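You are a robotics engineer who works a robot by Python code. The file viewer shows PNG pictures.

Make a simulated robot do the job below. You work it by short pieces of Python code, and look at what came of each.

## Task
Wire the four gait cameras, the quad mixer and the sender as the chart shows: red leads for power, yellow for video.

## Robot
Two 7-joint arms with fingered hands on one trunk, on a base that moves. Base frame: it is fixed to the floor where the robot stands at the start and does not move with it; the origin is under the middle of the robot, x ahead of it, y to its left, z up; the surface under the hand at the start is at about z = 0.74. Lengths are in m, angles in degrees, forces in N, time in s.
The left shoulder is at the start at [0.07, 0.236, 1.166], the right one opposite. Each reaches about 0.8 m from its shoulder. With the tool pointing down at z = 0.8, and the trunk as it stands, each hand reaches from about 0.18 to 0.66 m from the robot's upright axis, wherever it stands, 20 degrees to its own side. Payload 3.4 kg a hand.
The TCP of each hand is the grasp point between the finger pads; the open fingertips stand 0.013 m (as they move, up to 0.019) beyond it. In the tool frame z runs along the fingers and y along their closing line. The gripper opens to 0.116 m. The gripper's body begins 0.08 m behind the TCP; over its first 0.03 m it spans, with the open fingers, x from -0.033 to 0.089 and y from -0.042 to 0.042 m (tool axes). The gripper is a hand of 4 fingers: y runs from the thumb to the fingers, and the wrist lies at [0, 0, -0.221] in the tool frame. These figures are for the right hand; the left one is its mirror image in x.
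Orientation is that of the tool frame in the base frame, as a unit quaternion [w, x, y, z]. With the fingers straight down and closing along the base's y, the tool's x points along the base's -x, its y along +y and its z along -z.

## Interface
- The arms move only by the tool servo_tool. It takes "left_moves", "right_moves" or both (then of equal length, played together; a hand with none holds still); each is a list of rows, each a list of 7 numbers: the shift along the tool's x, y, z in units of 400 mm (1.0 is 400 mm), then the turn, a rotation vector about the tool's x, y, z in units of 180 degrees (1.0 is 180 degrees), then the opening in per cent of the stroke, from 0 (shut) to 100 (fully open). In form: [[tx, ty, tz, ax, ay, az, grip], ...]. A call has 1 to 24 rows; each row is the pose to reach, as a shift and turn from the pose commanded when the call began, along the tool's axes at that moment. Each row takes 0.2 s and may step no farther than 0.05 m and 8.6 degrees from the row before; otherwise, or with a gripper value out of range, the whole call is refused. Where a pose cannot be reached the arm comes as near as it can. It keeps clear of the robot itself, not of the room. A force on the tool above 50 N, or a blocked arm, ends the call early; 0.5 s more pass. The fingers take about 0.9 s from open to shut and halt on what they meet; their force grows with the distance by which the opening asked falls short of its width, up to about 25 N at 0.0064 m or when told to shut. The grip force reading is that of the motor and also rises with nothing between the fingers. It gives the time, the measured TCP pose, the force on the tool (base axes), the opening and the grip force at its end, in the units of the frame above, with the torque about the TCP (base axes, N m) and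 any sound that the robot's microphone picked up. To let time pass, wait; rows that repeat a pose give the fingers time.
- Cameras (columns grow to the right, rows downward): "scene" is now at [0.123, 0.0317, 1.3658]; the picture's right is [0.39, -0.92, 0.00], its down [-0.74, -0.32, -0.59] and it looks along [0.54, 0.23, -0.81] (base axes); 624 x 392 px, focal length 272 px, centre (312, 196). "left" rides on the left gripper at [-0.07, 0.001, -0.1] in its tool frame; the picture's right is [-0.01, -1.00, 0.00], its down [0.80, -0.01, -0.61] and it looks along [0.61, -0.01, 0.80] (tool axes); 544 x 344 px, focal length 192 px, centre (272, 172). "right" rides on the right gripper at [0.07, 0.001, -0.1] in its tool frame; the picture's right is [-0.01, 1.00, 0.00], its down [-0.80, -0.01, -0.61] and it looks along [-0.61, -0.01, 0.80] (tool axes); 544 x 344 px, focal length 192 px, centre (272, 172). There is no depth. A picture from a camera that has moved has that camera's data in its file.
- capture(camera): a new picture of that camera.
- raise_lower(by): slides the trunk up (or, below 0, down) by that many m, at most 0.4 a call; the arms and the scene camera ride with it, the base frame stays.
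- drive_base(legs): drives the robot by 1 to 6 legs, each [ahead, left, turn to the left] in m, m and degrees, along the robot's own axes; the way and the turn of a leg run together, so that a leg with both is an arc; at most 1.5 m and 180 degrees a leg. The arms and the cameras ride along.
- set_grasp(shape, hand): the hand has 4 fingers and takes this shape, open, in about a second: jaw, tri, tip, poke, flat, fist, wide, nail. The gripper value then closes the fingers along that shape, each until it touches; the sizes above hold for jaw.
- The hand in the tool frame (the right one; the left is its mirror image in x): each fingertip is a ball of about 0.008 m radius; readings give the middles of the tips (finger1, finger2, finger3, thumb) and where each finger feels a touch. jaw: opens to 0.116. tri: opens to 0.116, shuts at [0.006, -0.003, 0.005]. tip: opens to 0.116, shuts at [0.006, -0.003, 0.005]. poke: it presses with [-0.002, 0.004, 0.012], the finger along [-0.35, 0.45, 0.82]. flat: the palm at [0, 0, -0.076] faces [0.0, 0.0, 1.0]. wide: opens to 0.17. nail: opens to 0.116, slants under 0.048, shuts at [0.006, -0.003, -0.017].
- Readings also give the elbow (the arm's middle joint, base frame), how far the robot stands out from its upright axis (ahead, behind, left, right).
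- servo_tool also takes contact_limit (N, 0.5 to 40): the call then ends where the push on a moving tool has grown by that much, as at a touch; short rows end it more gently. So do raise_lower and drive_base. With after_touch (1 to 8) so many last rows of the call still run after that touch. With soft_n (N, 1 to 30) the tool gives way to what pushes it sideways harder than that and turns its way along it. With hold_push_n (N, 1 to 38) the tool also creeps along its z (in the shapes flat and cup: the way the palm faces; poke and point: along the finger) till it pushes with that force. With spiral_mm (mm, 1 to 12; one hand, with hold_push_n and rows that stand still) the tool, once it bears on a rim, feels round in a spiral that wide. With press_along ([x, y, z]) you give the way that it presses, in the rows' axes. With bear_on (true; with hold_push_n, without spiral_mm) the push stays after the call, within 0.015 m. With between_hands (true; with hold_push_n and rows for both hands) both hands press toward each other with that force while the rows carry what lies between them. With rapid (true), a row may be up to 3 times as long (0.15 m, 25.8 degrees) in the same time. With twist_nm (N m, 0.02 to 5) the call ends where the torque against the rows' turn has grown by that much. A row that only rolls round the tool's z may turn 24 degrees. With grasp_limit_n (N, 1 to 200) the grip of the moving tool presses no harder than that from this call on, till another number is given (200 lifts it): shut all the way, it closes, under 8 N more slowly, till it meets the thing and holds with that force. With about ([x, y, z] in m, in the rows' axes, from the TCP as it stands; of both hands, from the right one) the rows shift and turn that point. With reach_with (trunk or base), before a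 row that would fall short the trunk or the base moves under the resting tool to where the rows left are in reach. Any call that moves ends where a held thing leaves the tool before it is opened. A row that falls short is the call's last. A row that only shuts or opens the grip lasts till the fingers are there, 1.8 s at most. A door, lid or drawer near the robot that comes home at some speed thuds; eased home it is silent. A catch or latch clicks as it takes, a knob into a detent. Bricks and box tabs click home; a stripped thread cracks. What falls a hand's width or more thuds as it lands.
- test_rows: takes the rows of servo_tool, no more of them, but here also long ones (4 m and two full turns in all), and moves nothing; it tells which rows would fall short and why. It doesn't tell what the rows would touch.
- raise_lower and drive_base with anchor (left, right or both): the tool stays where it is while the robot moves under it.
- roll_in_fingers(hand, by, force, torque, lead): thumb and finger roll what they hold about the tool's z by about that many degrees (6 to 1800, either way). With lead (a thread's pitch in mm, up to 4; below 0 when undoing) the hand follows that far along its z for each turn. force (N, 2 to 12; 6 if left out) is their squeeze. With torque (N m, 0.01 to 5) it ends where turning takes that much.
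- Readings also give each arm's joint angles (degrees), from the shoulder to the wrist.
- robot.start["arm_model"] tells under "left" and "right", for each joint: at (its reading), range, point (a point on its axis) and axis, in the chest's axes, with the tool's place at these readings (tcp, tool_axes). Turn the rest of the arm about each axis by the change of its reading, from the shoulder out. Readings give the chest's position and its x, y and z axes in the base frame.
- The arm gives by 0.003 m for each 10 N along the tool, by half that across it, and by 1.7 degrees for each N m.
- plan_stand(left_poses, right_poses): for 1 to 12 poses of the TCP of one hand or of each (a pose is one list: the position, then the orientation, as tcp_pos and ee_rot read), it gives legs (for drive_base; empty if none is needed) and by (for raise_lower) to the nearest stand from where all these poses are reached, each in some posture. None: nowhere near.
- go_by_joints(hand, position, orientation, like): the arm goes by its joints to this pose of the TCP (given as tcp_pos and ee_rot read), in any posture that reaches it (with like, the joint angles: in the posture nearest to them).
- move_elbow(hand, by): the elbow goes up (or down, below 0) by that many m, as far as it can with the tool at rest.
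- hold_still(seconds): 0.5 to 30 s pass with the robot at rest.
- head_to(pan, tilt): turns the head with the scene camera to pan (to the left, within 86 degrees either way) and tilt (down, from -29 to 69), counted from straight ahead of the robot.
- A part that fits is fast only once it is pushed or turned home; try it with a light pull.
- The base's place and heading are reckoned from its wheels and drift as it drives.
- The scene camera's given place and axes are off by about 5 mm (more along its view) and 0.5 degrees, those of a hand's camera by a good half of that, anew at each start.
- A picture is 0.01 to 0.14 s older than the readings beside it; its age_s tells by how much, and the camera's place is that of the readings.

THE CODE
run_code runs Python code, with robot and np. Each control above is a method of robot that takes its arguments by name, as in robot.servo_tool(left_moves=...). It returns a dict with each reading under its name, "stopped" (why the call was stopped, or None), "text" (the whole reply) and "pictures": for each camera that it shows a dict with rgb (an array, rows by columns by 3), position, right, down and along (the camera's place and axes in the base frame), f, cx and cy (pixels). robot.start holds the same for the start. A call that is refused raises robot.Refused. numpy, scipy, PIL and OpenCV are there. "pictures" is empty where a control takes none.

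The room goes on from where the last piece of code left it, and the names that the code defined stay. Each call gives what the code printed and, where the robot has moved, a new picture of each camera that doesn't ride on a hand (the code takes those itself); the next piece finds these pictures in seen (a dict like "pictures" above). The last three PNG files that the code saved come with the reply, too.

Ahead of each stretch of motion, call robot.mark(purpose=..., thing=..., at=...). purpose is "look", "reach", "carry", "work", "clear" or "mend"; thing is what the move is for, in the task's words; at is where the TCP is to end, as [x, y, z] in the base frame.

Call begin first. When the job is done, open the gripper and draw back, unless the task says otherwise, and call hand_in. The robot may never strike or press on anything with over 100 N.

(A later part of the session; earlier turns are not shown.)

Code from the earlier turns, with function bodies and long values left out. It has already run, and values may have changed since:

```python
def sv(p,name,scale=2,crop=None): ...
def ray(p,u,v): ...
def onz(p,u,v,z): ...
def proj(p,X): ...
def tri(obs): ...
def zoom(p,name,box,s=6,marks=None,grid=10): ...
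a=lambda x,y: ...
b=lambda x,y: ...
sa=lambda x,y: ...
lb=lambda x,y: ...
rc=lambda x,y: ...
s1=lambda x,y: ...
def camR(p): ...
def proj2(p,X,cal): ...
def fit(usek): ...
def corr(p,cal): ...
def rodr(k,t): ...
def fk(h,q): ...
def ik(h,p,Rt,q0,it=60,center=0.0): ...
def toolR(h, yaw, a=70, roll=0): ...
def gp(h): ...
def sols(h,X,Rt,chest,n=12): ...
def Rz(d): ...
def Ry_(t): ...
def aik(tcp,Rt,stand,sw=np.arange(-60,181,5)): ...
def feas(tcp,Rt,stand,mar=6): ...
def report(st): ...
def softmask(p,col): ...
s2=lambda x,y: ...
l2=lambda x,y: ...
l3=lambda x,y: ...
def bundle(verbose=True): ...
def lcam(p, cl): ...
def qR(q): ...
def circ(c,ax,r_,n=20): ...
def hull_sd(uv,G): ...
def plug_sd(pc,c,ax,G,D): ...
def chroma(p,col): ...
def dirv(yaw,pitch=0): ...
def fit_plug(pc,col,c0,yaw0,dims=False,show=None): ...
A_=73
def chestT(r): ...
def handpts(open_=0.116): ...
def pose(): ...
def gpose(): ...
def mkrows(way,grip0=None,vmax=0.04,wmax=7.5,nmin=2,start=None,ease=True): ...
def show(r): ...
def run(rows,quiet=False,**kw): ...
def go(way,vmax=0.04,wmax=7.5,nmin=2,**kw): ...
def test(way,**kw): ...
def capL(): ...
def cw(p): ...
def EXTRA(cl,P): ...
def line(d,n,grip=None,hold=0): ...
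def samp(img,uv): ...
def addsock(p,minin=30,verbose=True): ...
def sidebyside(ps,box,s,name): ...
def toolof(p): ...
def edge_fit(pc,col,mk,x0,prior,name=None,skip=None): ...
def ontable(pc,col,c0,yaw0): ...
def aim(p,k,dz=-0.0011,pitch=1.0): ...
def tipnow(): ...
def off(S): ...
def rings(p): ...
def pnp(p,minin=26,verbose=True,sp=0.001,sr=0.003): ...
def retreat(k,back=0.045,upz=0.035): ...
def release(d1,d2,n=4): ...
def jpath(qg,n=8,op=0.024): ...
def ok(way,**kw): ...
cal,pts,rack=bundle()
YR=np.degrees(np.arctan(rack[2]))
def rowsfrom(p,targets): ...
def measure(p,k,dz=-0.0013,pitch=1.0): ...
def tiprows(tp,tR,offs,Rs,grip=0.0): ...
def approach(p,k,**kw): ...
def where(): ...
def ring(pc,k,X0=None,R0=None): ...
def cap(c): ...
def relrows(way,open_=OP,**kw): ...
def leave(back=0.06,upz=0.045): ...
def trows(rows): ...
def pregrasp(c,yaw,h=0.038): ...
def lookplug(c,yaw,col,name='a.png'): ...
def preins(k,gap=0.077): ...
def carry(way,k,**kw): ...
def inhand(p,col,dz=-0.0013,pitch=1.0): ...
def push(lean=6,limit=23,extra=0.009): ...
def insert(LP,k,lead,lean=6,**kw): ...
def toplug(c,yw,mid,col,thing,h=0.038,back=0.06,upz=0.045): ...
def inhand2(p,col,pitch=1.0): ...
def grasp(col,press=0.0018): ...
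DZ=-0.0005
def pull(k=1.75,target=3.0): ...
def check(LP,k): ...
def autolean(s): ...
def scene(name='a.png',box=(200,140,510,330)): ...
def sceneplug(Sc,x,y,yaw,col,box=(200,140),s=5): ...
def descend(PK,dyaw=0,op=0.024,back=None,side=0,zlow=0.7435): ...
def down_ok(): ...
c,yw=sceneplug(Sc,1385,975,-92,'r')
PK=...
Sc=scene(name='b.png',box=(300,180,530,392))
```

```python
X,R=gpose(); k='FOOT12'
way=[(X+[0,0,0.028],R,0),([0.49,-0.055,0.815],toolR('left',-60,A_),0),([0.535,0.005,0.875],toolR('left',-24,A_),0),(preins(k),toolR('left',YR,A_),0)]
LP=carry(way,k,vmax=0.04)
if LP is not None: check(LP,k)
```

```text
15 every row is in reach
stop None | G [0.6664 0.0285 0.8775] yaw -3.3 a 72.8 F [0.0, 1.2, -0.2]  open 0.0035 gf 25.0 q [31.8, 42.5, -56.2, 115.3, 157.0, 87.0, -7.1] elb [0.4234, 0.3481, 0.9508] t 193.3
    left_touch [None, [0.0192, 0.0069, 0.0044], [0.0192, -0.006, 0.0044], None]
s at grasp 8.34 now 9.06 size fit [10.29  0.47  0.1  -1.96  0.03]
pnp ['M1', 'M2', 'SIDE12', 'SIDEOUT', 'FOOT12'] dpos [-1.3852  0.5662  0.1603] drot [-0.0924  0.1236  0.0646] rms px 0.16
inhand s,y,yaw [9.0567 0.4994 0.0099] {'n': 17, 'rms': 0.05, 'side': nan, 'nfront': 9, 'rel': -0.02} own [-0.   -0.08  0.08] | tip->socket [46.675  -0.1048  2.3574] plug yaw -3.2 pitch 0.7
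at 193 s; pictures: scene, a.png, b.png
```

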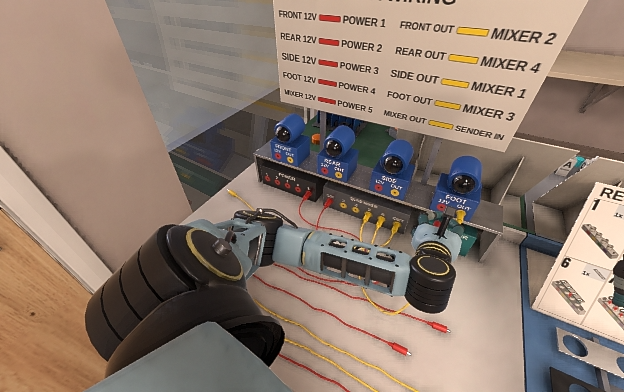

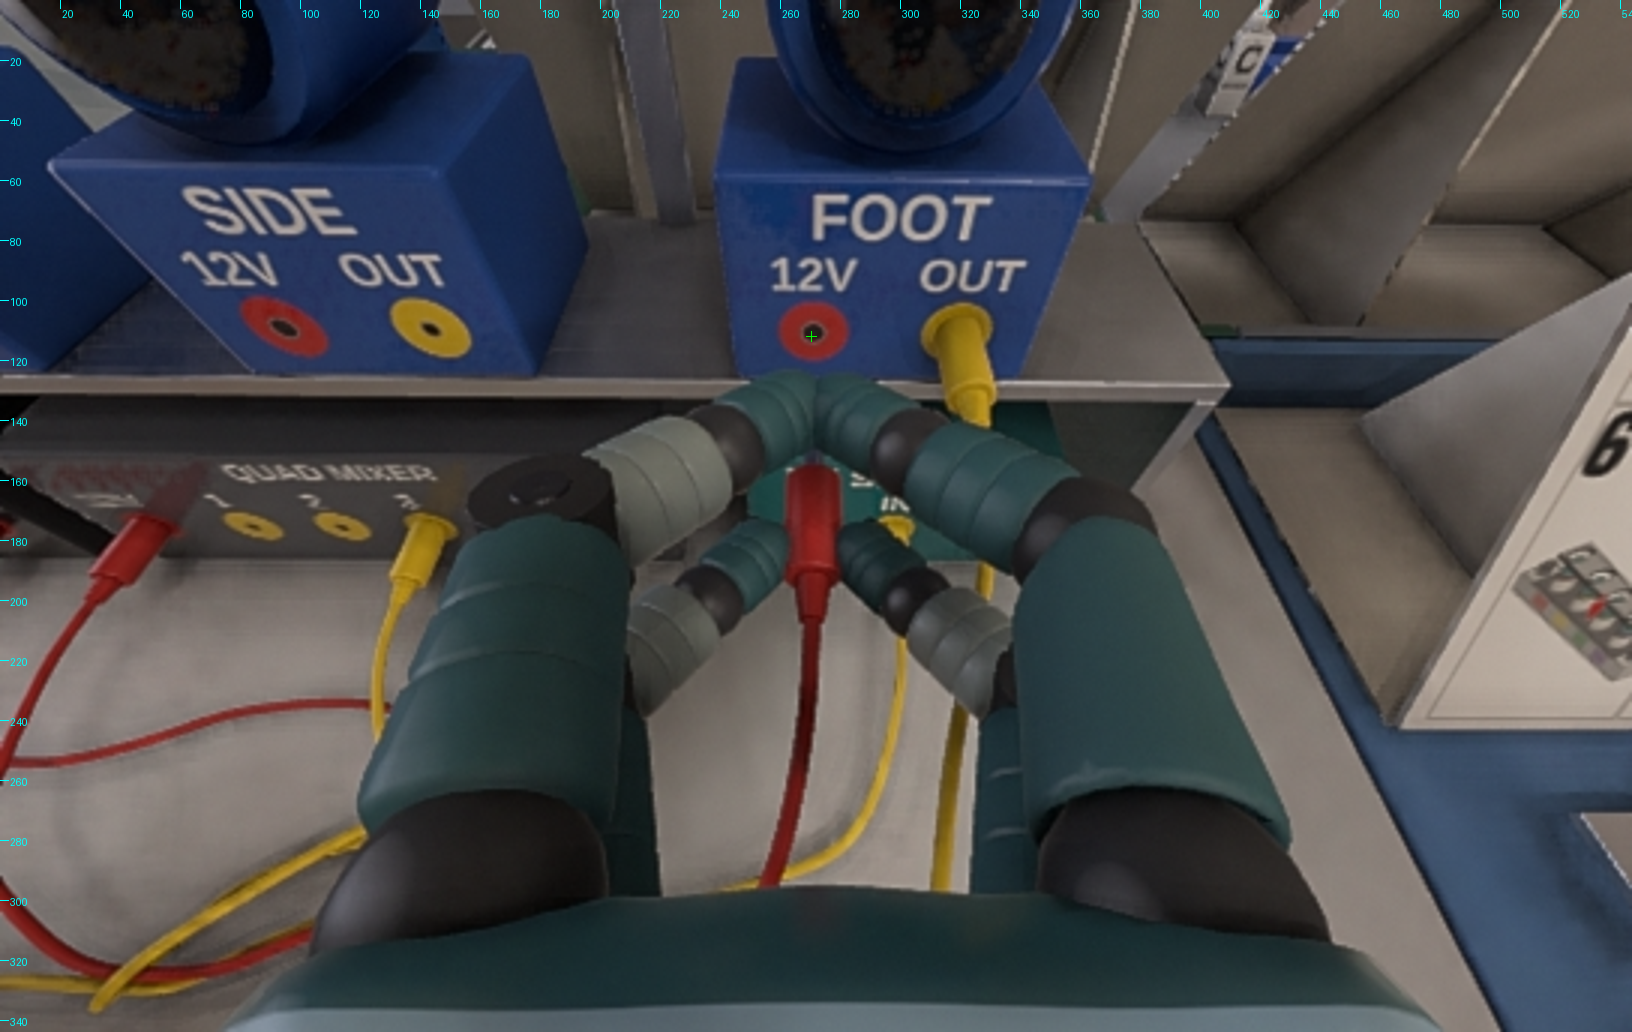

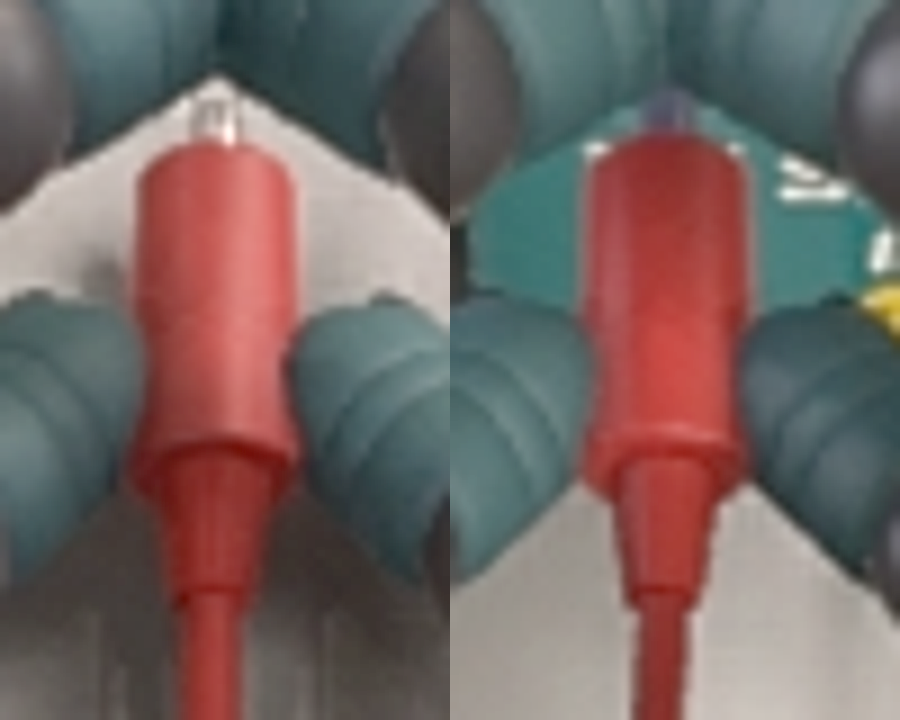

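```python
print(insert(LP,k,'4R',lean=autolean(0.0086),dz=DZ))
```

```text
pnp ['M1', 'M2', 'SIDE12', 'SIDEOUT', 'FOOT12'] dpos [-1.3852  0.5662  0.1603] drot [-0.0924  0.1236  0.0646] rms px 0.16
inhand s,y,yaw [9.0567 0.4994 0.0099] {'n': 17, 'rms': 0.05, 'side': nan, 'nfront': 9, 'rel': -0.02} own [-0.   -0.08  0.08] | tip->socket [46.675  -0.1048  2.3574] plug yaw -3.2 pitch 0.7
stop None | G [0.7114 0.0248 0.8799] yaw -2.9 a 72.8 F [-0.5, 0.8, -1.1]  open 0.0035 gf 25.3 q [29.8, 37.9, -47.4, 107.5, 156.7, 79.3, -12.8] elb [0.4178, 0.3292, 0.9415] t 194.5
    left_touch [None, [0.0193, 0.0073, 0.0036], [0.0195, -0.0059, 0.0038], None]
pnp ['M2', 'SIDE12', 'SIDEOUT'] dpos [-1.7422 -1.7903 -0.1051] drot [ 0.0958 -0.1719  0.0336] rms px 0.10
   tip->socket [ 3.8229  0.939  -0.5708]
stop None | G [0.7245 0.026  0.8806] yaw -3.0 a 74.2 F [-17.7, 3.8, -1.7] [-16.36, 2.9, -1.97] open 0.0041 gf 25.2 q [30.8, 37.3, -47.3, 103.7, 155.8, 76.1, -12.2] elb [0.4178, 0.3276, 0.9387] t 196.6
    left_touch [None, [0.0192, 0.0076, 0.0035], [0.0185, -0.0057, 0.0037], None]
    heard snap
   moment [0.07, 0.37, 0.05]
pnp ['M1', 'SIDE12', 'SIDEOUT'] dpos [-2.2014 -2.1866  0.1617] drot [-0.2085 -0.0196  0.0319] rms px 0.07
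   tip->socket [-10.0155   1.599   -2.6107]
stop None | G [0.7239 0.0251 0.879 ] yaw -2.9 a 74.8 F [3.0, -0.9, 0.8] [2.05, -0.44, 1.39] open 0.0034 gf 25.0 q [29.9, 37.7, -47.3, 105.0, 154.4, 76.7, -11.6] elb [0.418, 0.3283, 0.9372] t 197.5
    left_touch [None, [0.0192, 0.0075, 0.0045], [0.02, -0.0062, 0.0036], None]
PULL 3.0435388490775046
pnp ['SIDE12', 'SIDEOUT'] dpos [-1.1776 -1.4779  0.6257] drot [0.0745 0.0214 0.1436] rms px 0.06
   tip->socket [-9.3315  0.4704 -1.0444]
True
at 198 s; pictures: scene, b.png
```

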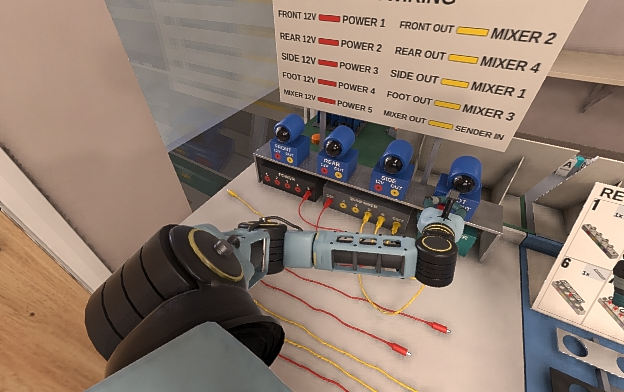

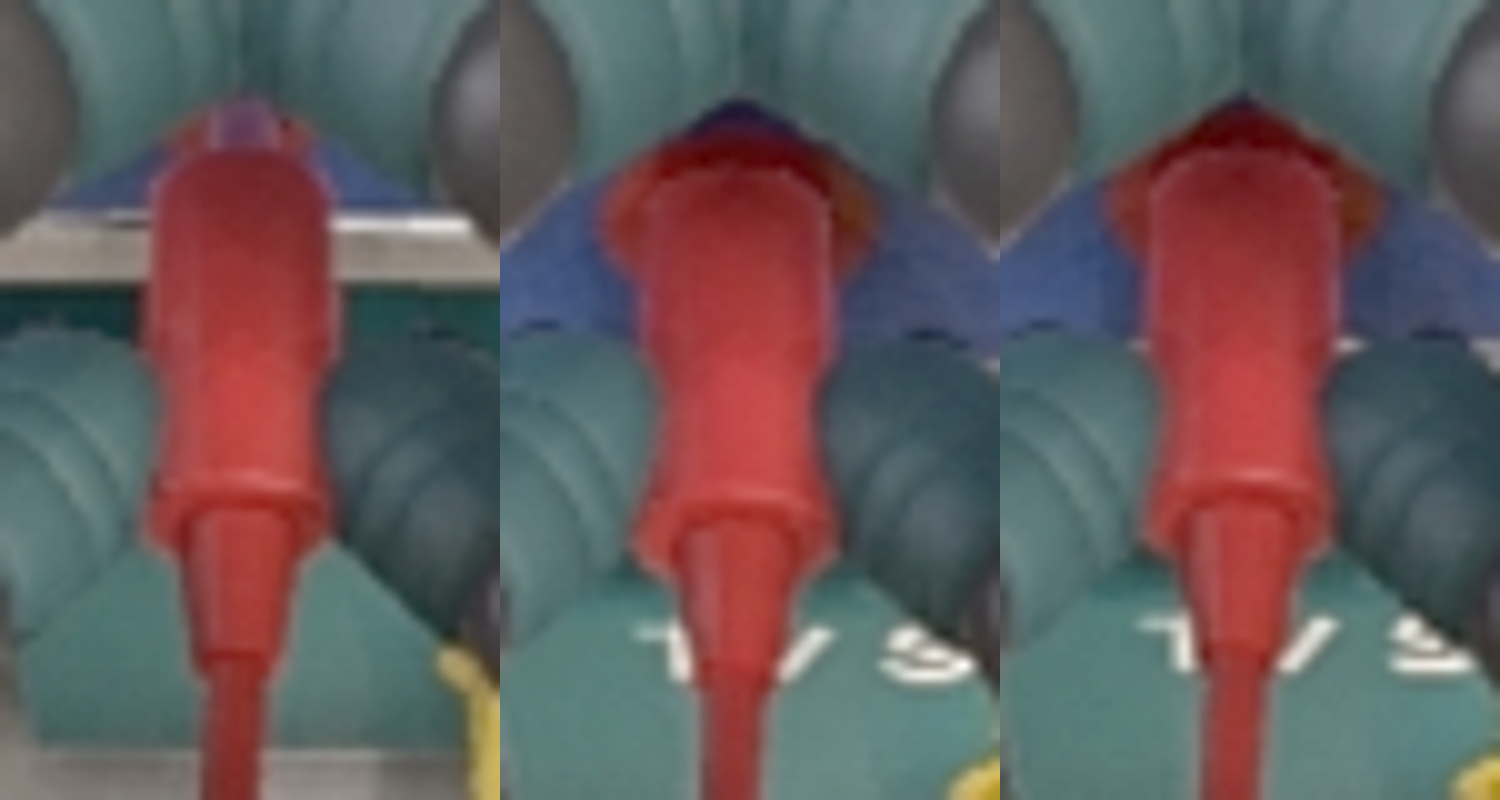

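```python
Sc=scene(name='a.png',box=(200,140,510,392))
c,yw=sceneplug(Sc,160,267,73,'y')
print(pts['REAROUT'],pts['P4'],pts['M4'])
for dy in (0,-10,-20):
    way=leave(0.06,0.03)+[([0.63,0.2,0.90],toolR('left',20,A_),.025),([0.65,0.48,0.86],toolR('left',60+dy,A_),.025),(pregrasp(c,yw),toolR('left',yw+dy,A_),0.025)]
    trows(relrows(way))
```

```text
scene plug [0.6817 0.641  0.745 ] 74.8 0.11
[0.7605 0.3011 0.8781] [0.7683 0.4385 0.7695] [0.7534 0.1578 0.7695]
23 every row is in reach
23 every row is in reach
23 every row is in reach
at 198 s; pictures: scene, a.png
```

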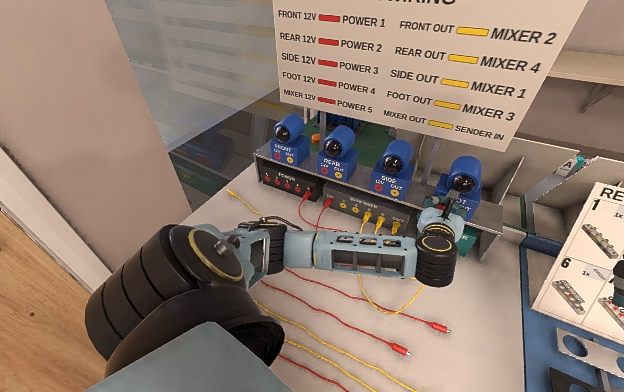

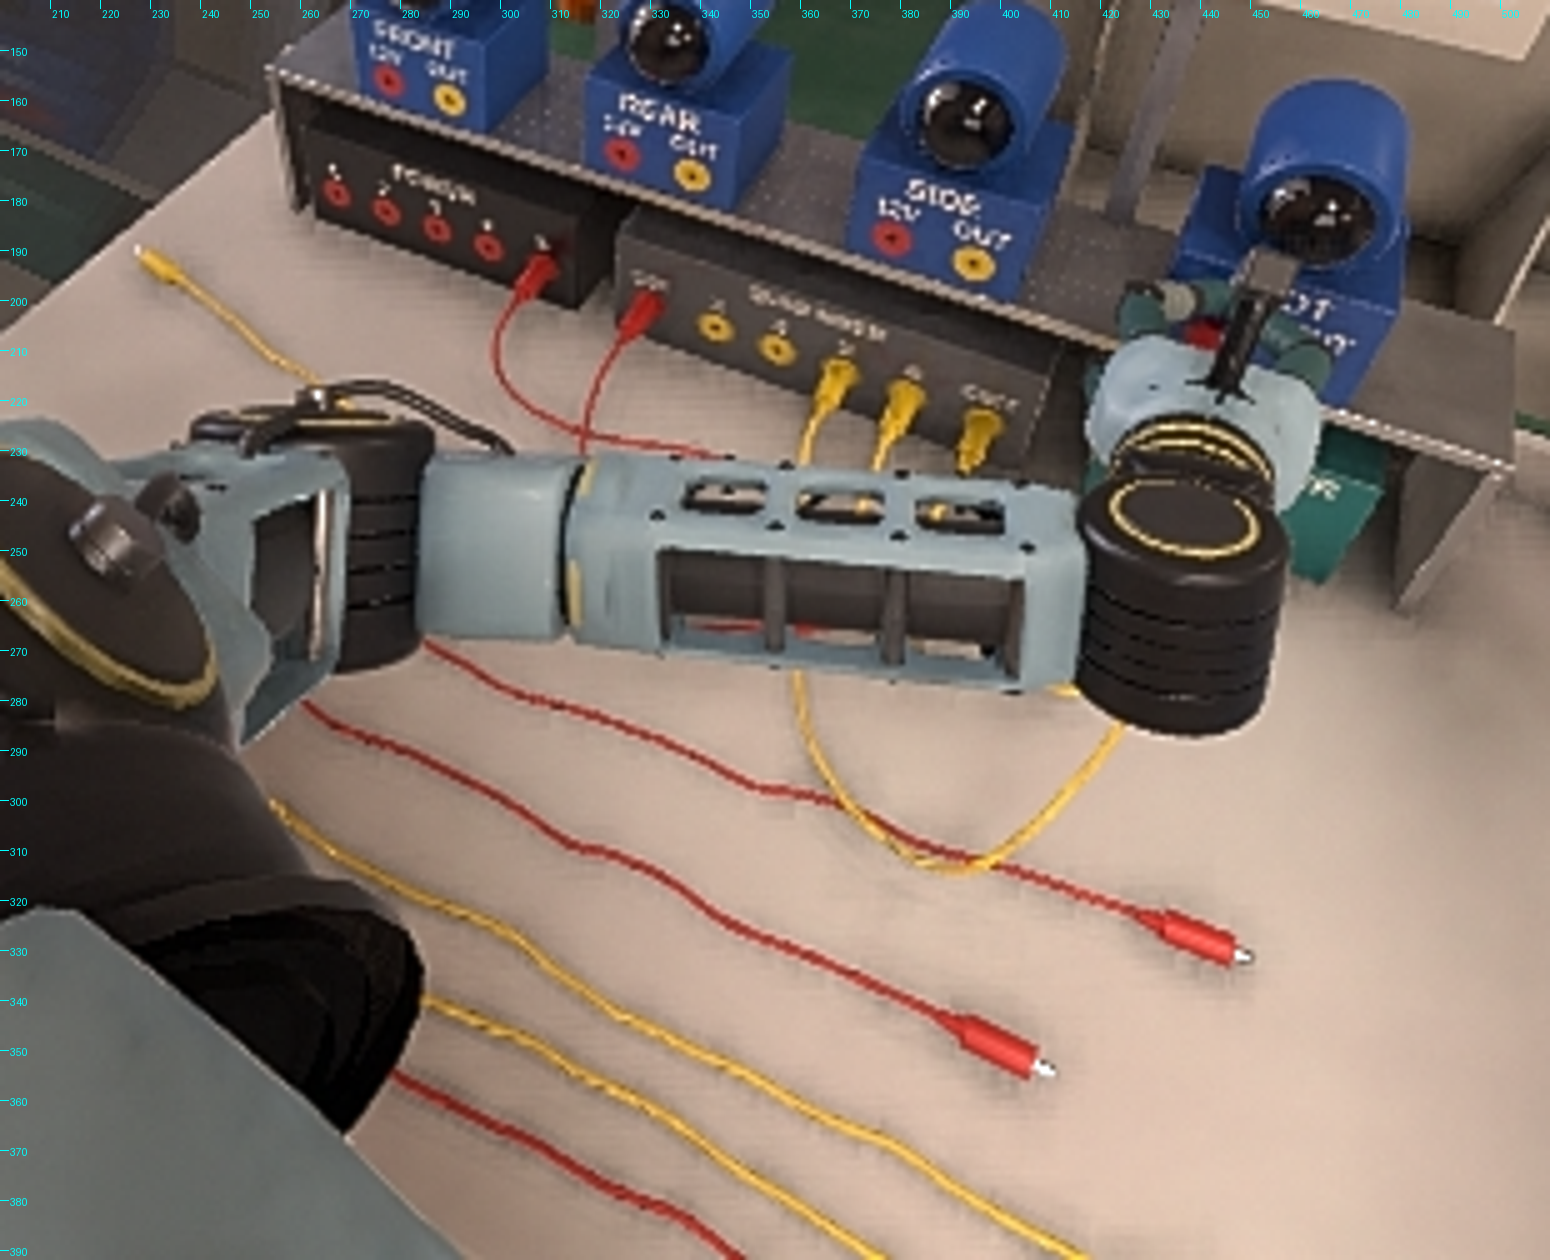

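```python
PK=toplug(c,yw,[([0.63,0.2,0.90],toolR('left',20,A_),.025),([0.65,0.48,0.86],toolR('left',60,A_),.025)],'y','yellow lead for REAR OUT',upz=0.03)
```

```text
23 every row is in reach
stop None | G [0.6784 0.633  0.7824] yaw 74.8 a 73.0 F [0.6, -0.4, -0.1]  open 0.0242 gf 0.0 q [-7.2, 38.1, 24.4, 73.9, 144.2, 75.3, 0.7] elb [0.3196, 0.4205, 0.9205] t 202.6
plug [0.6834 0.6435 0.745 ] 75.1 {'n': 41, 'rms': 0.07, 'side': 0.04, 'nfront': 9, 'rel': -0.06} | coarse [0.6832 0.6424 0.745 ] 75.3 G [0.6791 0.6323 0.7829]
at 203 s; pictures: scene, a.png
```

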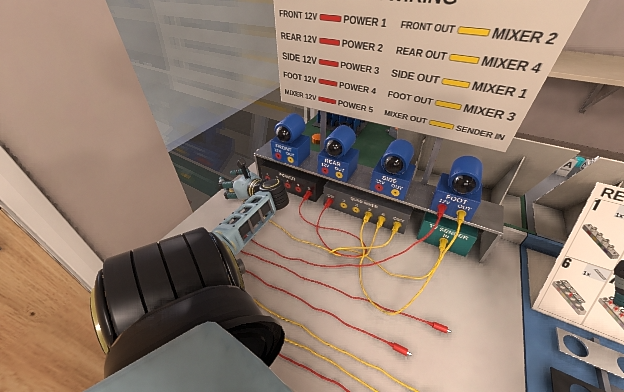

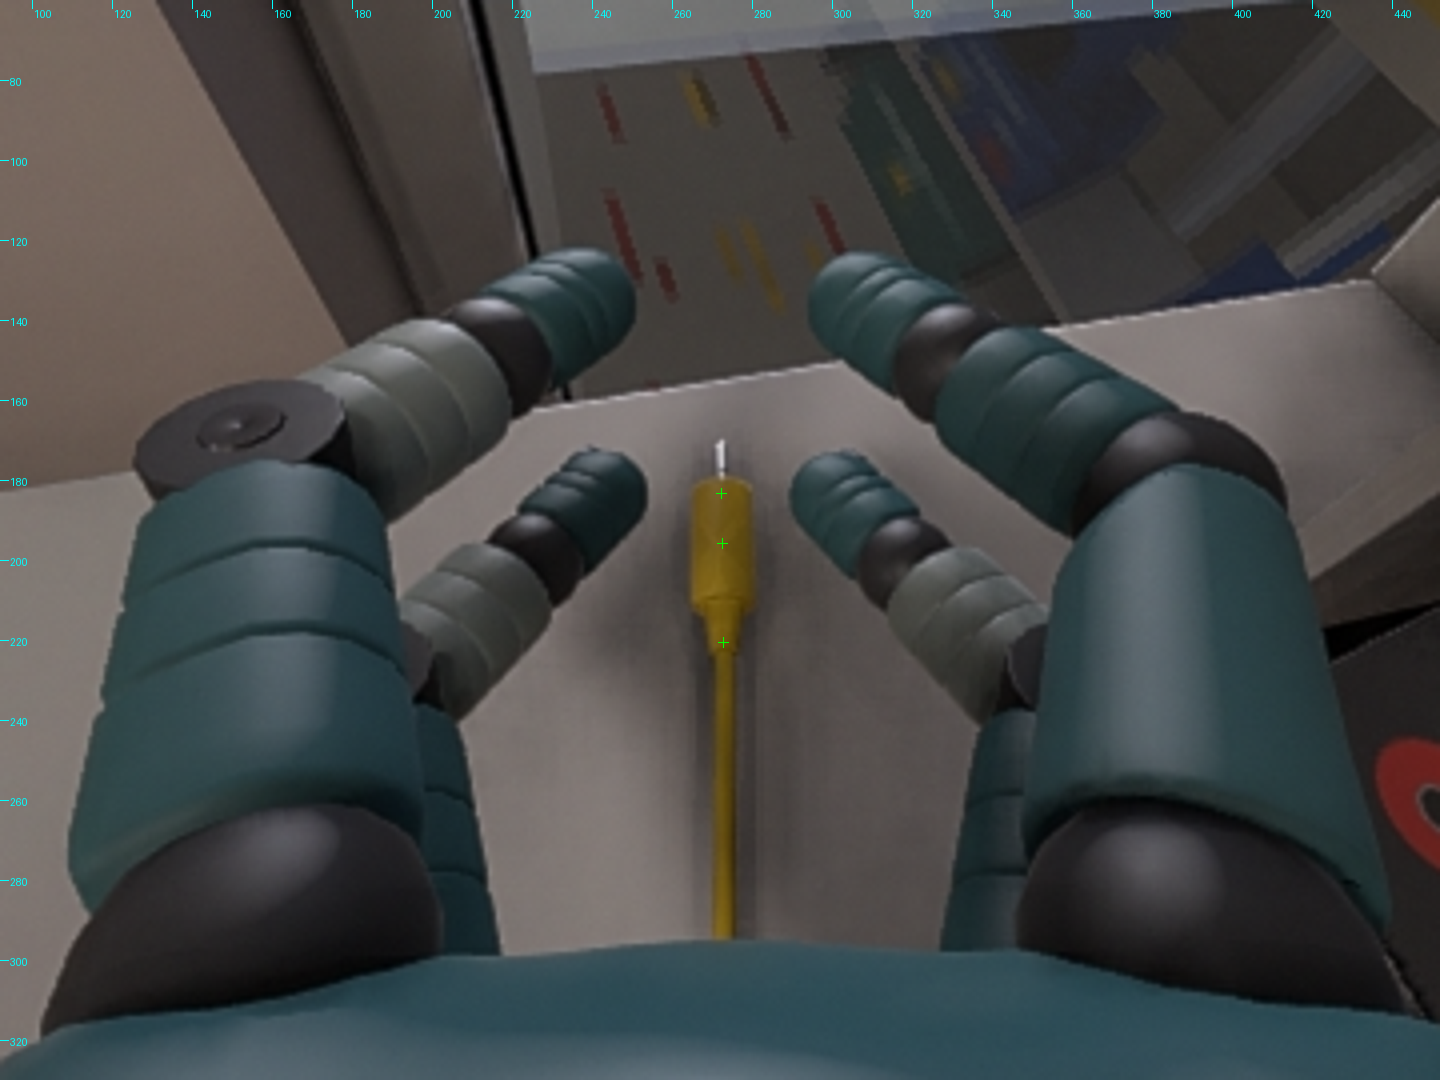

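```python
r=descend(PK)
if down_ok(): print(grasp('y'))
zoom(capL(),'a.png',(92,60,452,330),3)
Sc=scene(name='b.png',box=(200,140,510,392))
```

```text
stop stopped in row 10 (left hand): the force on the tool changed by as much as was asked; the commanded pose now lies on the row's line, as far along as the tool got | G [0.6798 0.6361 0.7464] yaw 75.0 a 73.3 F [-0.8, 0.1, 2.5]  open 0.0246 gf 0.1 q [-2.4, 37.1, 21.0, 63.6, 140.1, 70.8, 6.7] elb [0.3318, 0.4066, 0.9159] t 205.6
    left_touch [None, [0.0249, 0.0205, 0.01], [0.0262, -0.0201, 0.0066], None]
    stopped in row 10 (left hand) the force on the tool changed by as much as was asked; the commanded pose now lies on the row's line, as far along as the tool got
stop None | G [0.6799 0.6366 0.7463] yaw 75.2 a 73.3 F [-1.9, -0.3, 3.9]  open 0.0027 gf 25.3 q [-2.5, 37.0, 21.1, 63.5, 140.0, 70.8, 6.7] elb [0.3315, 0.4052, 0.914] t 207.4
    left_touch [None, [0.0186, 0.0093, 0.006], [0.0191, -0.0046, 0.0049], None]
   tips [[-0.0193, 0.0049, 0.0033], [0.0192, 0.0128, 0.0054], [0.0186, -0.0095, 0.0039], [-0.0185, -0.0042, 0.0027]]
   inhand [ 6.8819  1.6847 -1.7497] {'n': 27, 'rms': 0.2, 'side': 0.04, 'nfront': 9, 'rel': -0.31} [ 6.01  1.7  -2.05  0.55 -0.11]
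True
at 207 s; pictures: scene, a.png, b.png
```

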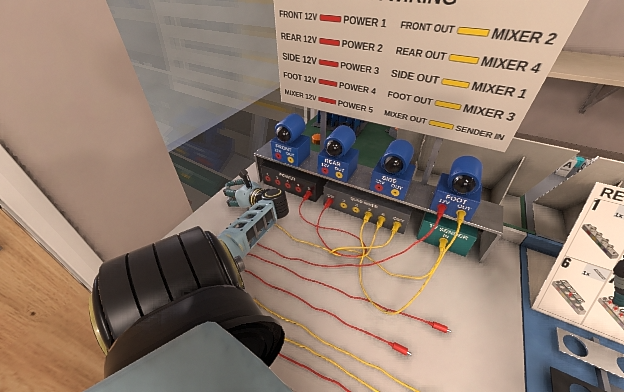

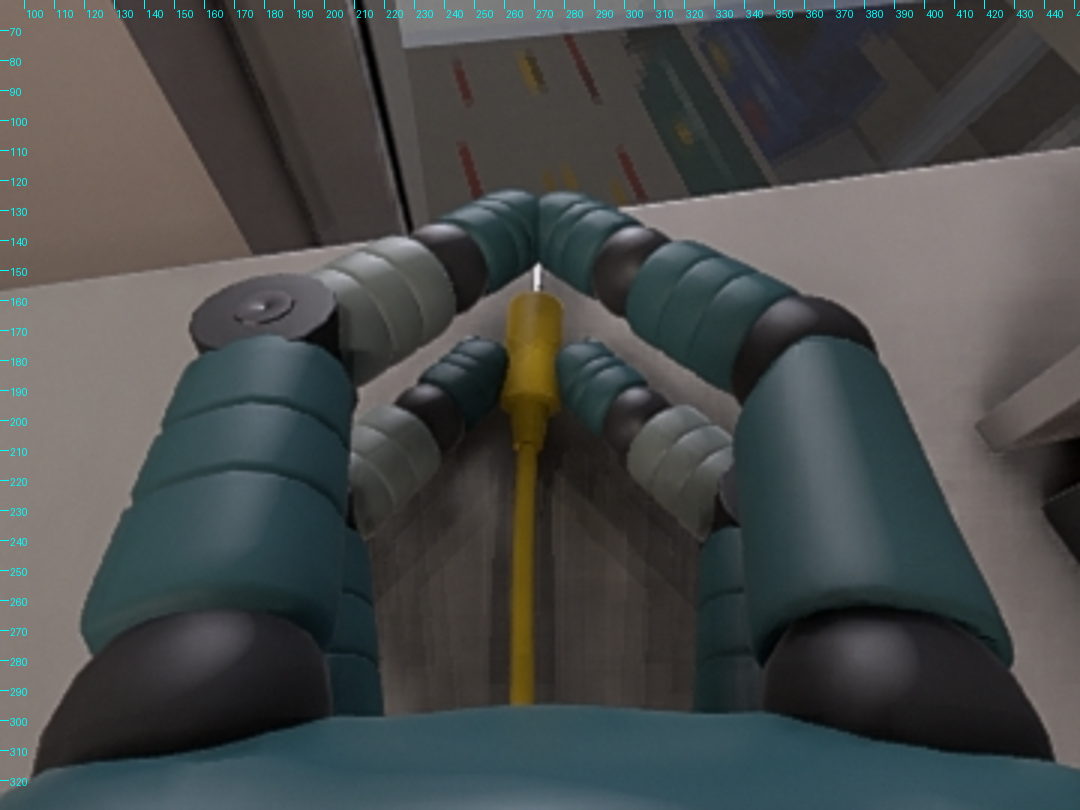

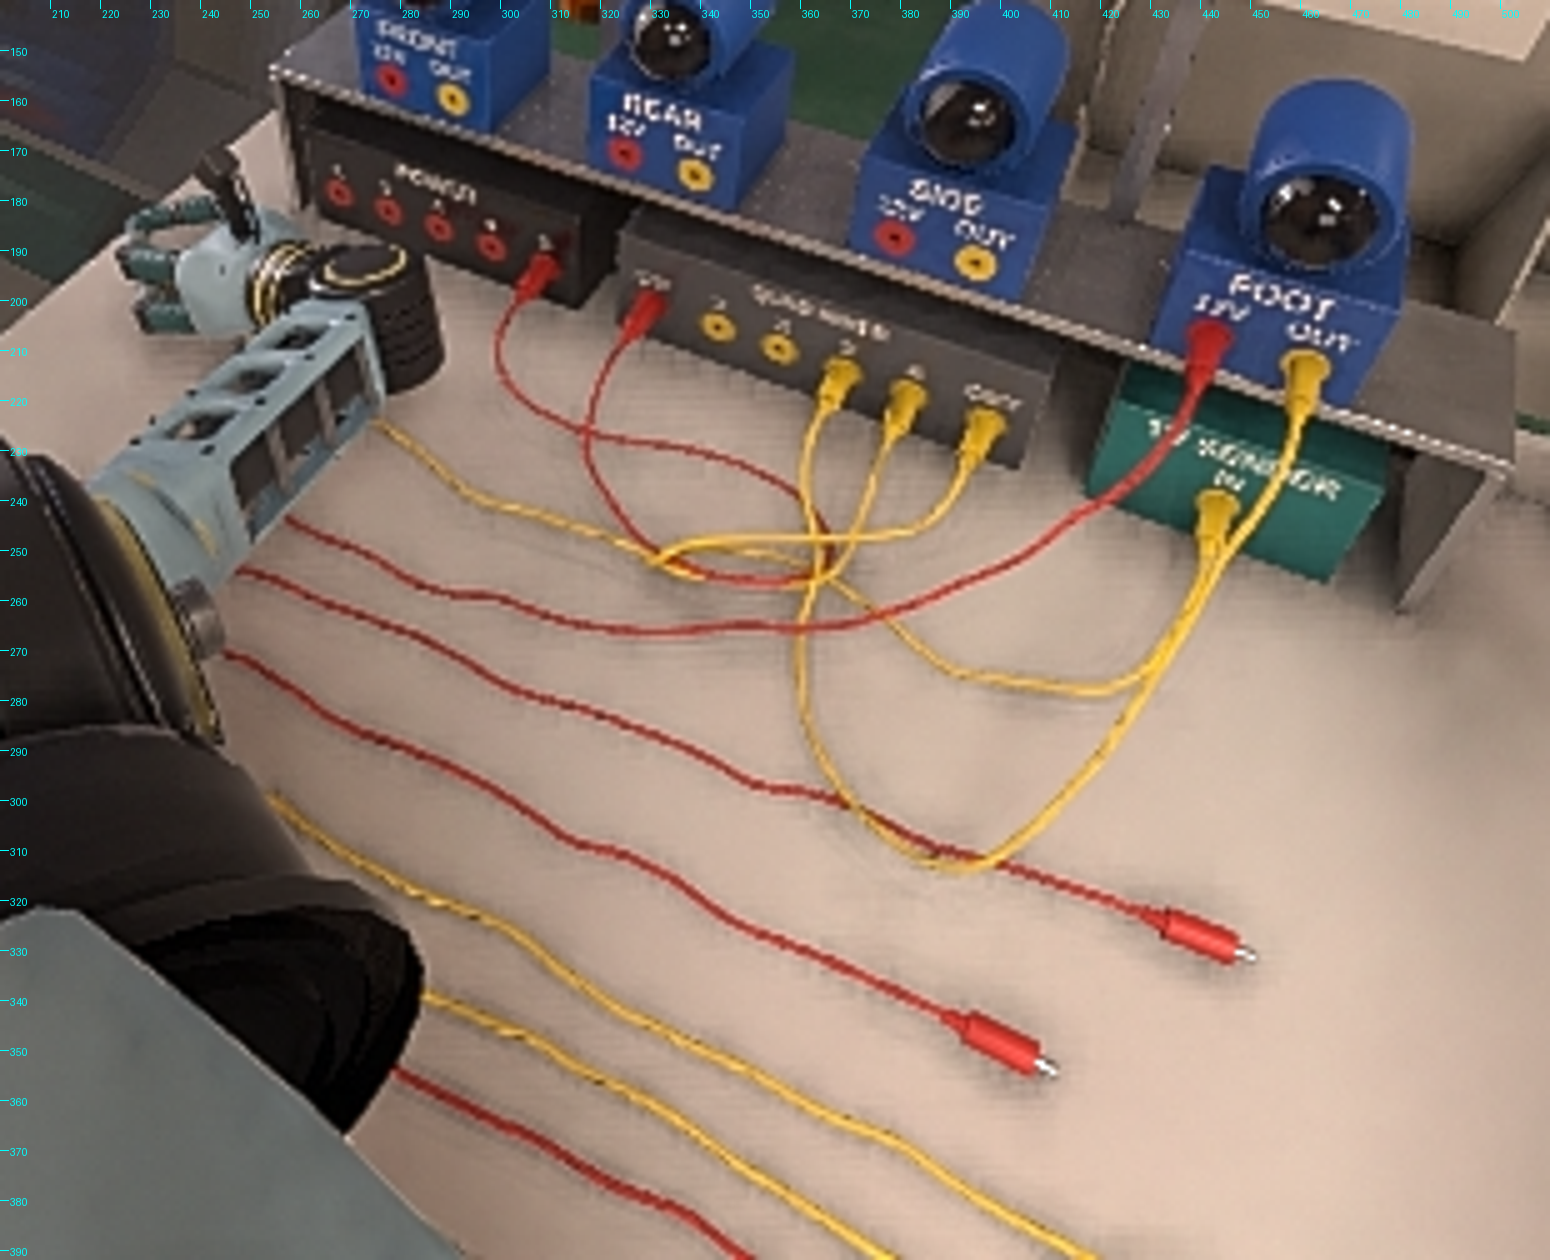

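```python
X,R=gpose(); k='REAROUT'
way=[(X+[0,0,0.028],R,0),([0.675,0.52,0.845],toolR('left',45,A_),0),([0.665,0.36,0.885],toolR('left',8,A_),0),(preins(k),toolR('left',YR,A_),0)]
LP=carry(way,k,vmax=0.04)
if LP is not None: check(LP,k)
```

```text
13 every row is in reach
stop None | G [0.6835 0.3037 0.879 ] yaw -3.1 a 73.1 F [0.4, -0.6, -0.6]  open 0.0027 gf 24.9 q [-52.0, 50.2, 30.0, 130.2, 163.2, 42.7, -10.9] elb [0.2409, 0.5133, 1.0092] t 210.6
    left_touch [None, [0.0191, 0.009, 0.004], [0.0186, -0.0048, 0.0036], None]
s at grasp 6.88 now 7.05 size fit [ 5.01  1.73 -2.21  1.91  0.11]
pnp ['P3', 'FRONT12', 'FRONTOUT', 'REAR12', 'REAROUT', 'SIDE12', 'SIDEOUT'] dpos [-1.7833  1.378   0.1067] drot [ 0.0467 -0.0426  0.0652] rms px 0.15
inhand s,y,yaw [ 7.0515  1.7898 -1.9319] {'n': 27, 'rms': 0.22, 'side': -0.29, 'nfront': 9, 'rel': 0.1} own [-0.   -0.05 -0.02] | tip->socket [45.4108 -0.3753 -0.6926] plug yaw -4.8 pitch 1.1
at 211 s; pictures: scene, a.png, b.png
```

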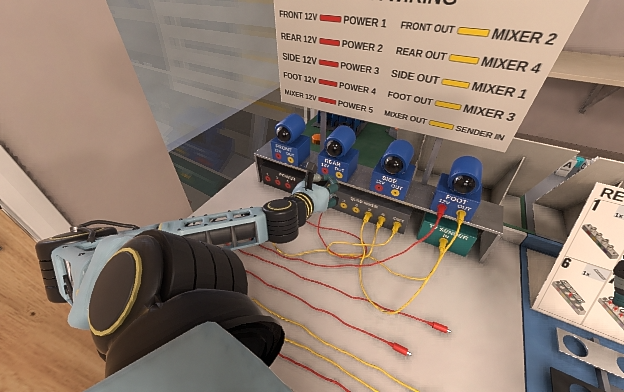

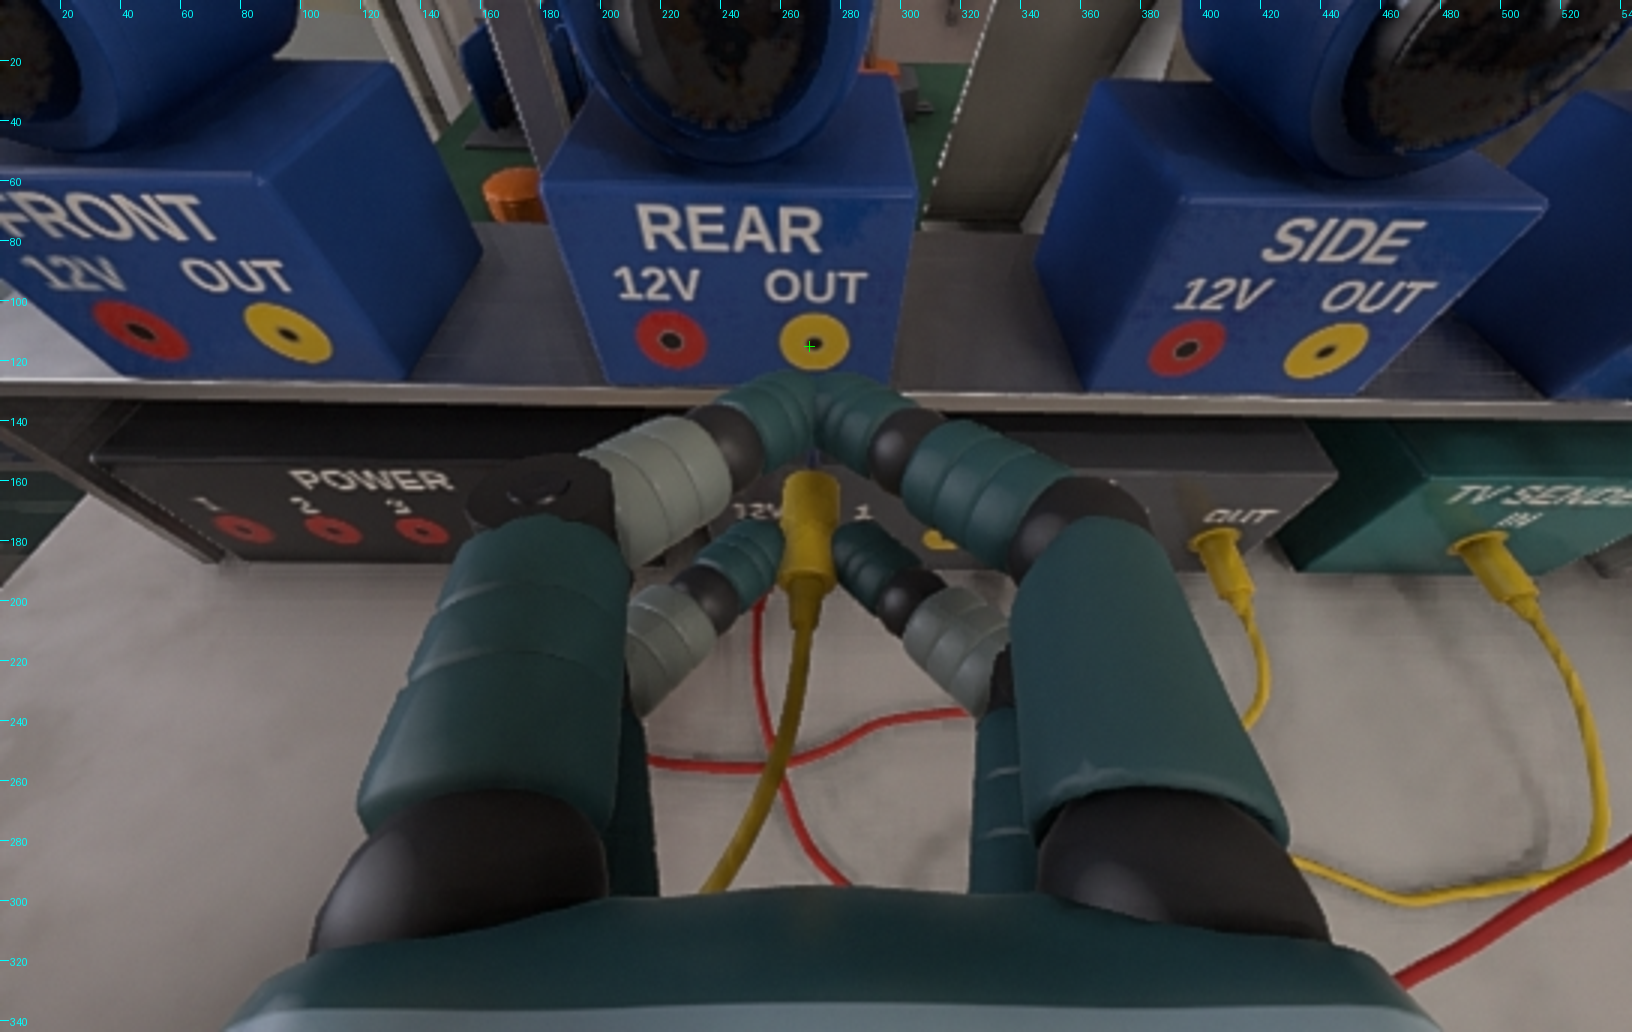

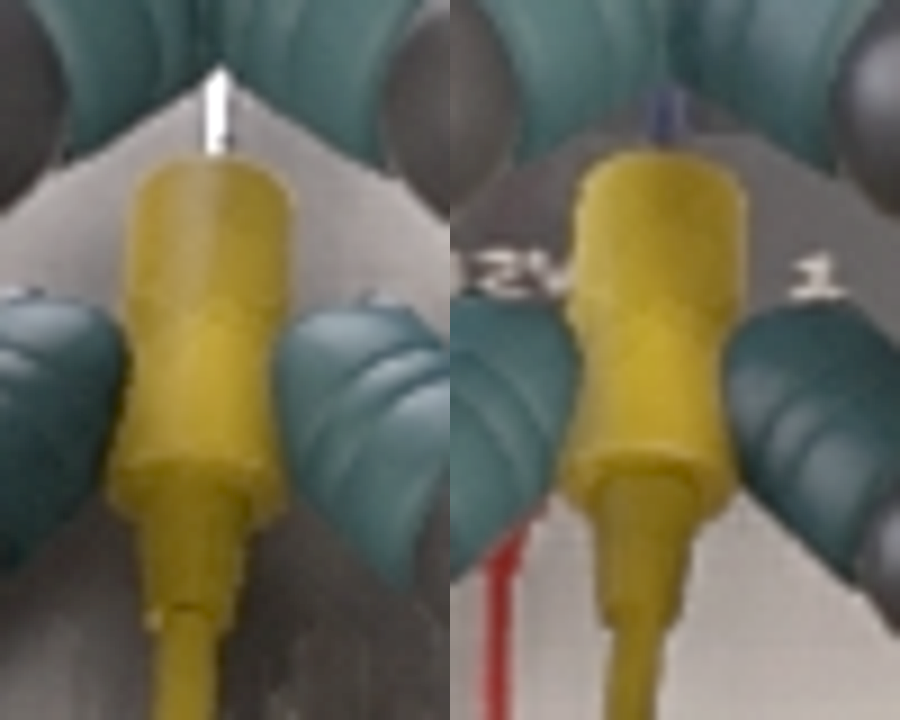

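```python
print(insert(LP,k,'1L',lean=autolean(0.007),dz=DZ))
Sc=scene(name='a.png',box=(200,140,510,392))
```

```text
pnp ['P3', 'FRONT12', 'FRONTOUT', 'REAR12', 'REAROUT', 'SIDE12', 'SIDEOUT'] dpos [-1.7833  1.378   0.1067] drot [ 0.0467 -0.0426  0.0652] rms px 0.15
inhand s,y,yaw [ 7.0515  1.7898 -1.9319] {'n': 27, 'rms': 0.22, 'side': -0.29, 'nfront': 9, 'rel': 0.1} own [-0.   -0.05 -0.02] | tip->socket [45.4108 -0.3753 -0.6926] plug yaw -4.8 pitch 1.1
stop None | G [0.7257 0.3    0.8788] yaw -1.9 a 73.1 F [-0.1, 0.0, 0.3]  open 0.0027 gf 24.8 q [-53.1, 67.3, 28.6, 122.5, 163.7, 47.4, 4.3] elb [0.3073, 0.5178, 1.0484] t 211.8
    left_touch [None, [0.0189, 0.0091, 0.0045], [0.0185, -0.0041, 0.0039], None]
pnp ['FRONT12', 'FRONTOUT', 'SIDE12', 'SIDEOUT'] dpos [-1.2714  0.8713 -0.7299] drot [0.0289 0.1062 0.011 ] rms px 0.14
   tip->socket [ 3.6586 -0.1053  0.0599]
stop None | G [0.7405 0.2985 0.8792] yaw -1.1 a 75.4 F [-19.2, 1.4, 1.4] [-18.48, 2.17, 1.03] open 0.003 gf 25.4 q [-47.7, 72.2, 21.5, 117.7, 159.7, 48.2, 11.1] elb [0.3296, 0.5114, 1.0598] t 214.0
    left_touch [None, [0.0186, 0.0091, 0.004], [0.0196, -0.0051, 0.0041], None]
    heard snap
   moment [0.05, 0.33, 0.09]
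pnp ['M1', 'FRONTOUT', 'SIDE12', 'SIDEOUT'] dpos [-0.8267  1.1976  1.2483] drot [-0.287   0.037  -0.0413] rms px 0.04
   tip->socket [-12.7637  -0.4757  -1.4577]
stop stopped in row 3 (left hand): the held thing left the tool; the commanded pose is now the measured one | G [0.7397 0.2995 0.8795] yaw -1.3 a 75.4 F [-1.8, 0.1, 0.9]  open 0.0027 gf 24.7 q [-48.7, 70.7, 22.9, 118.8, 159.5, 48.2, 9.9] elb [0.3254, 0.5151, 1.0559] t 214.9
    left_touch [None, [0.0179, 0.0089, 0.0036], [0.0189, -0.0043, 0.0038], None]
    stopped in row 3 (left hand) the held thing left the tool; the commanded pose is now the measured one
PULL -1.8027704506003284
pnp ['M1', 'FRONTOUT', 'SIDE12', 'SIDEOUT'] dpos [-0.7898  1.6314  0.22  ] drot [-0.1714 -0.0279 -0.1539] rms px 0.05
   tip->socket [-11.5904  -0.5438  -1.4225]
True
at 215 s; pictures: scene, b.png, a.png
```

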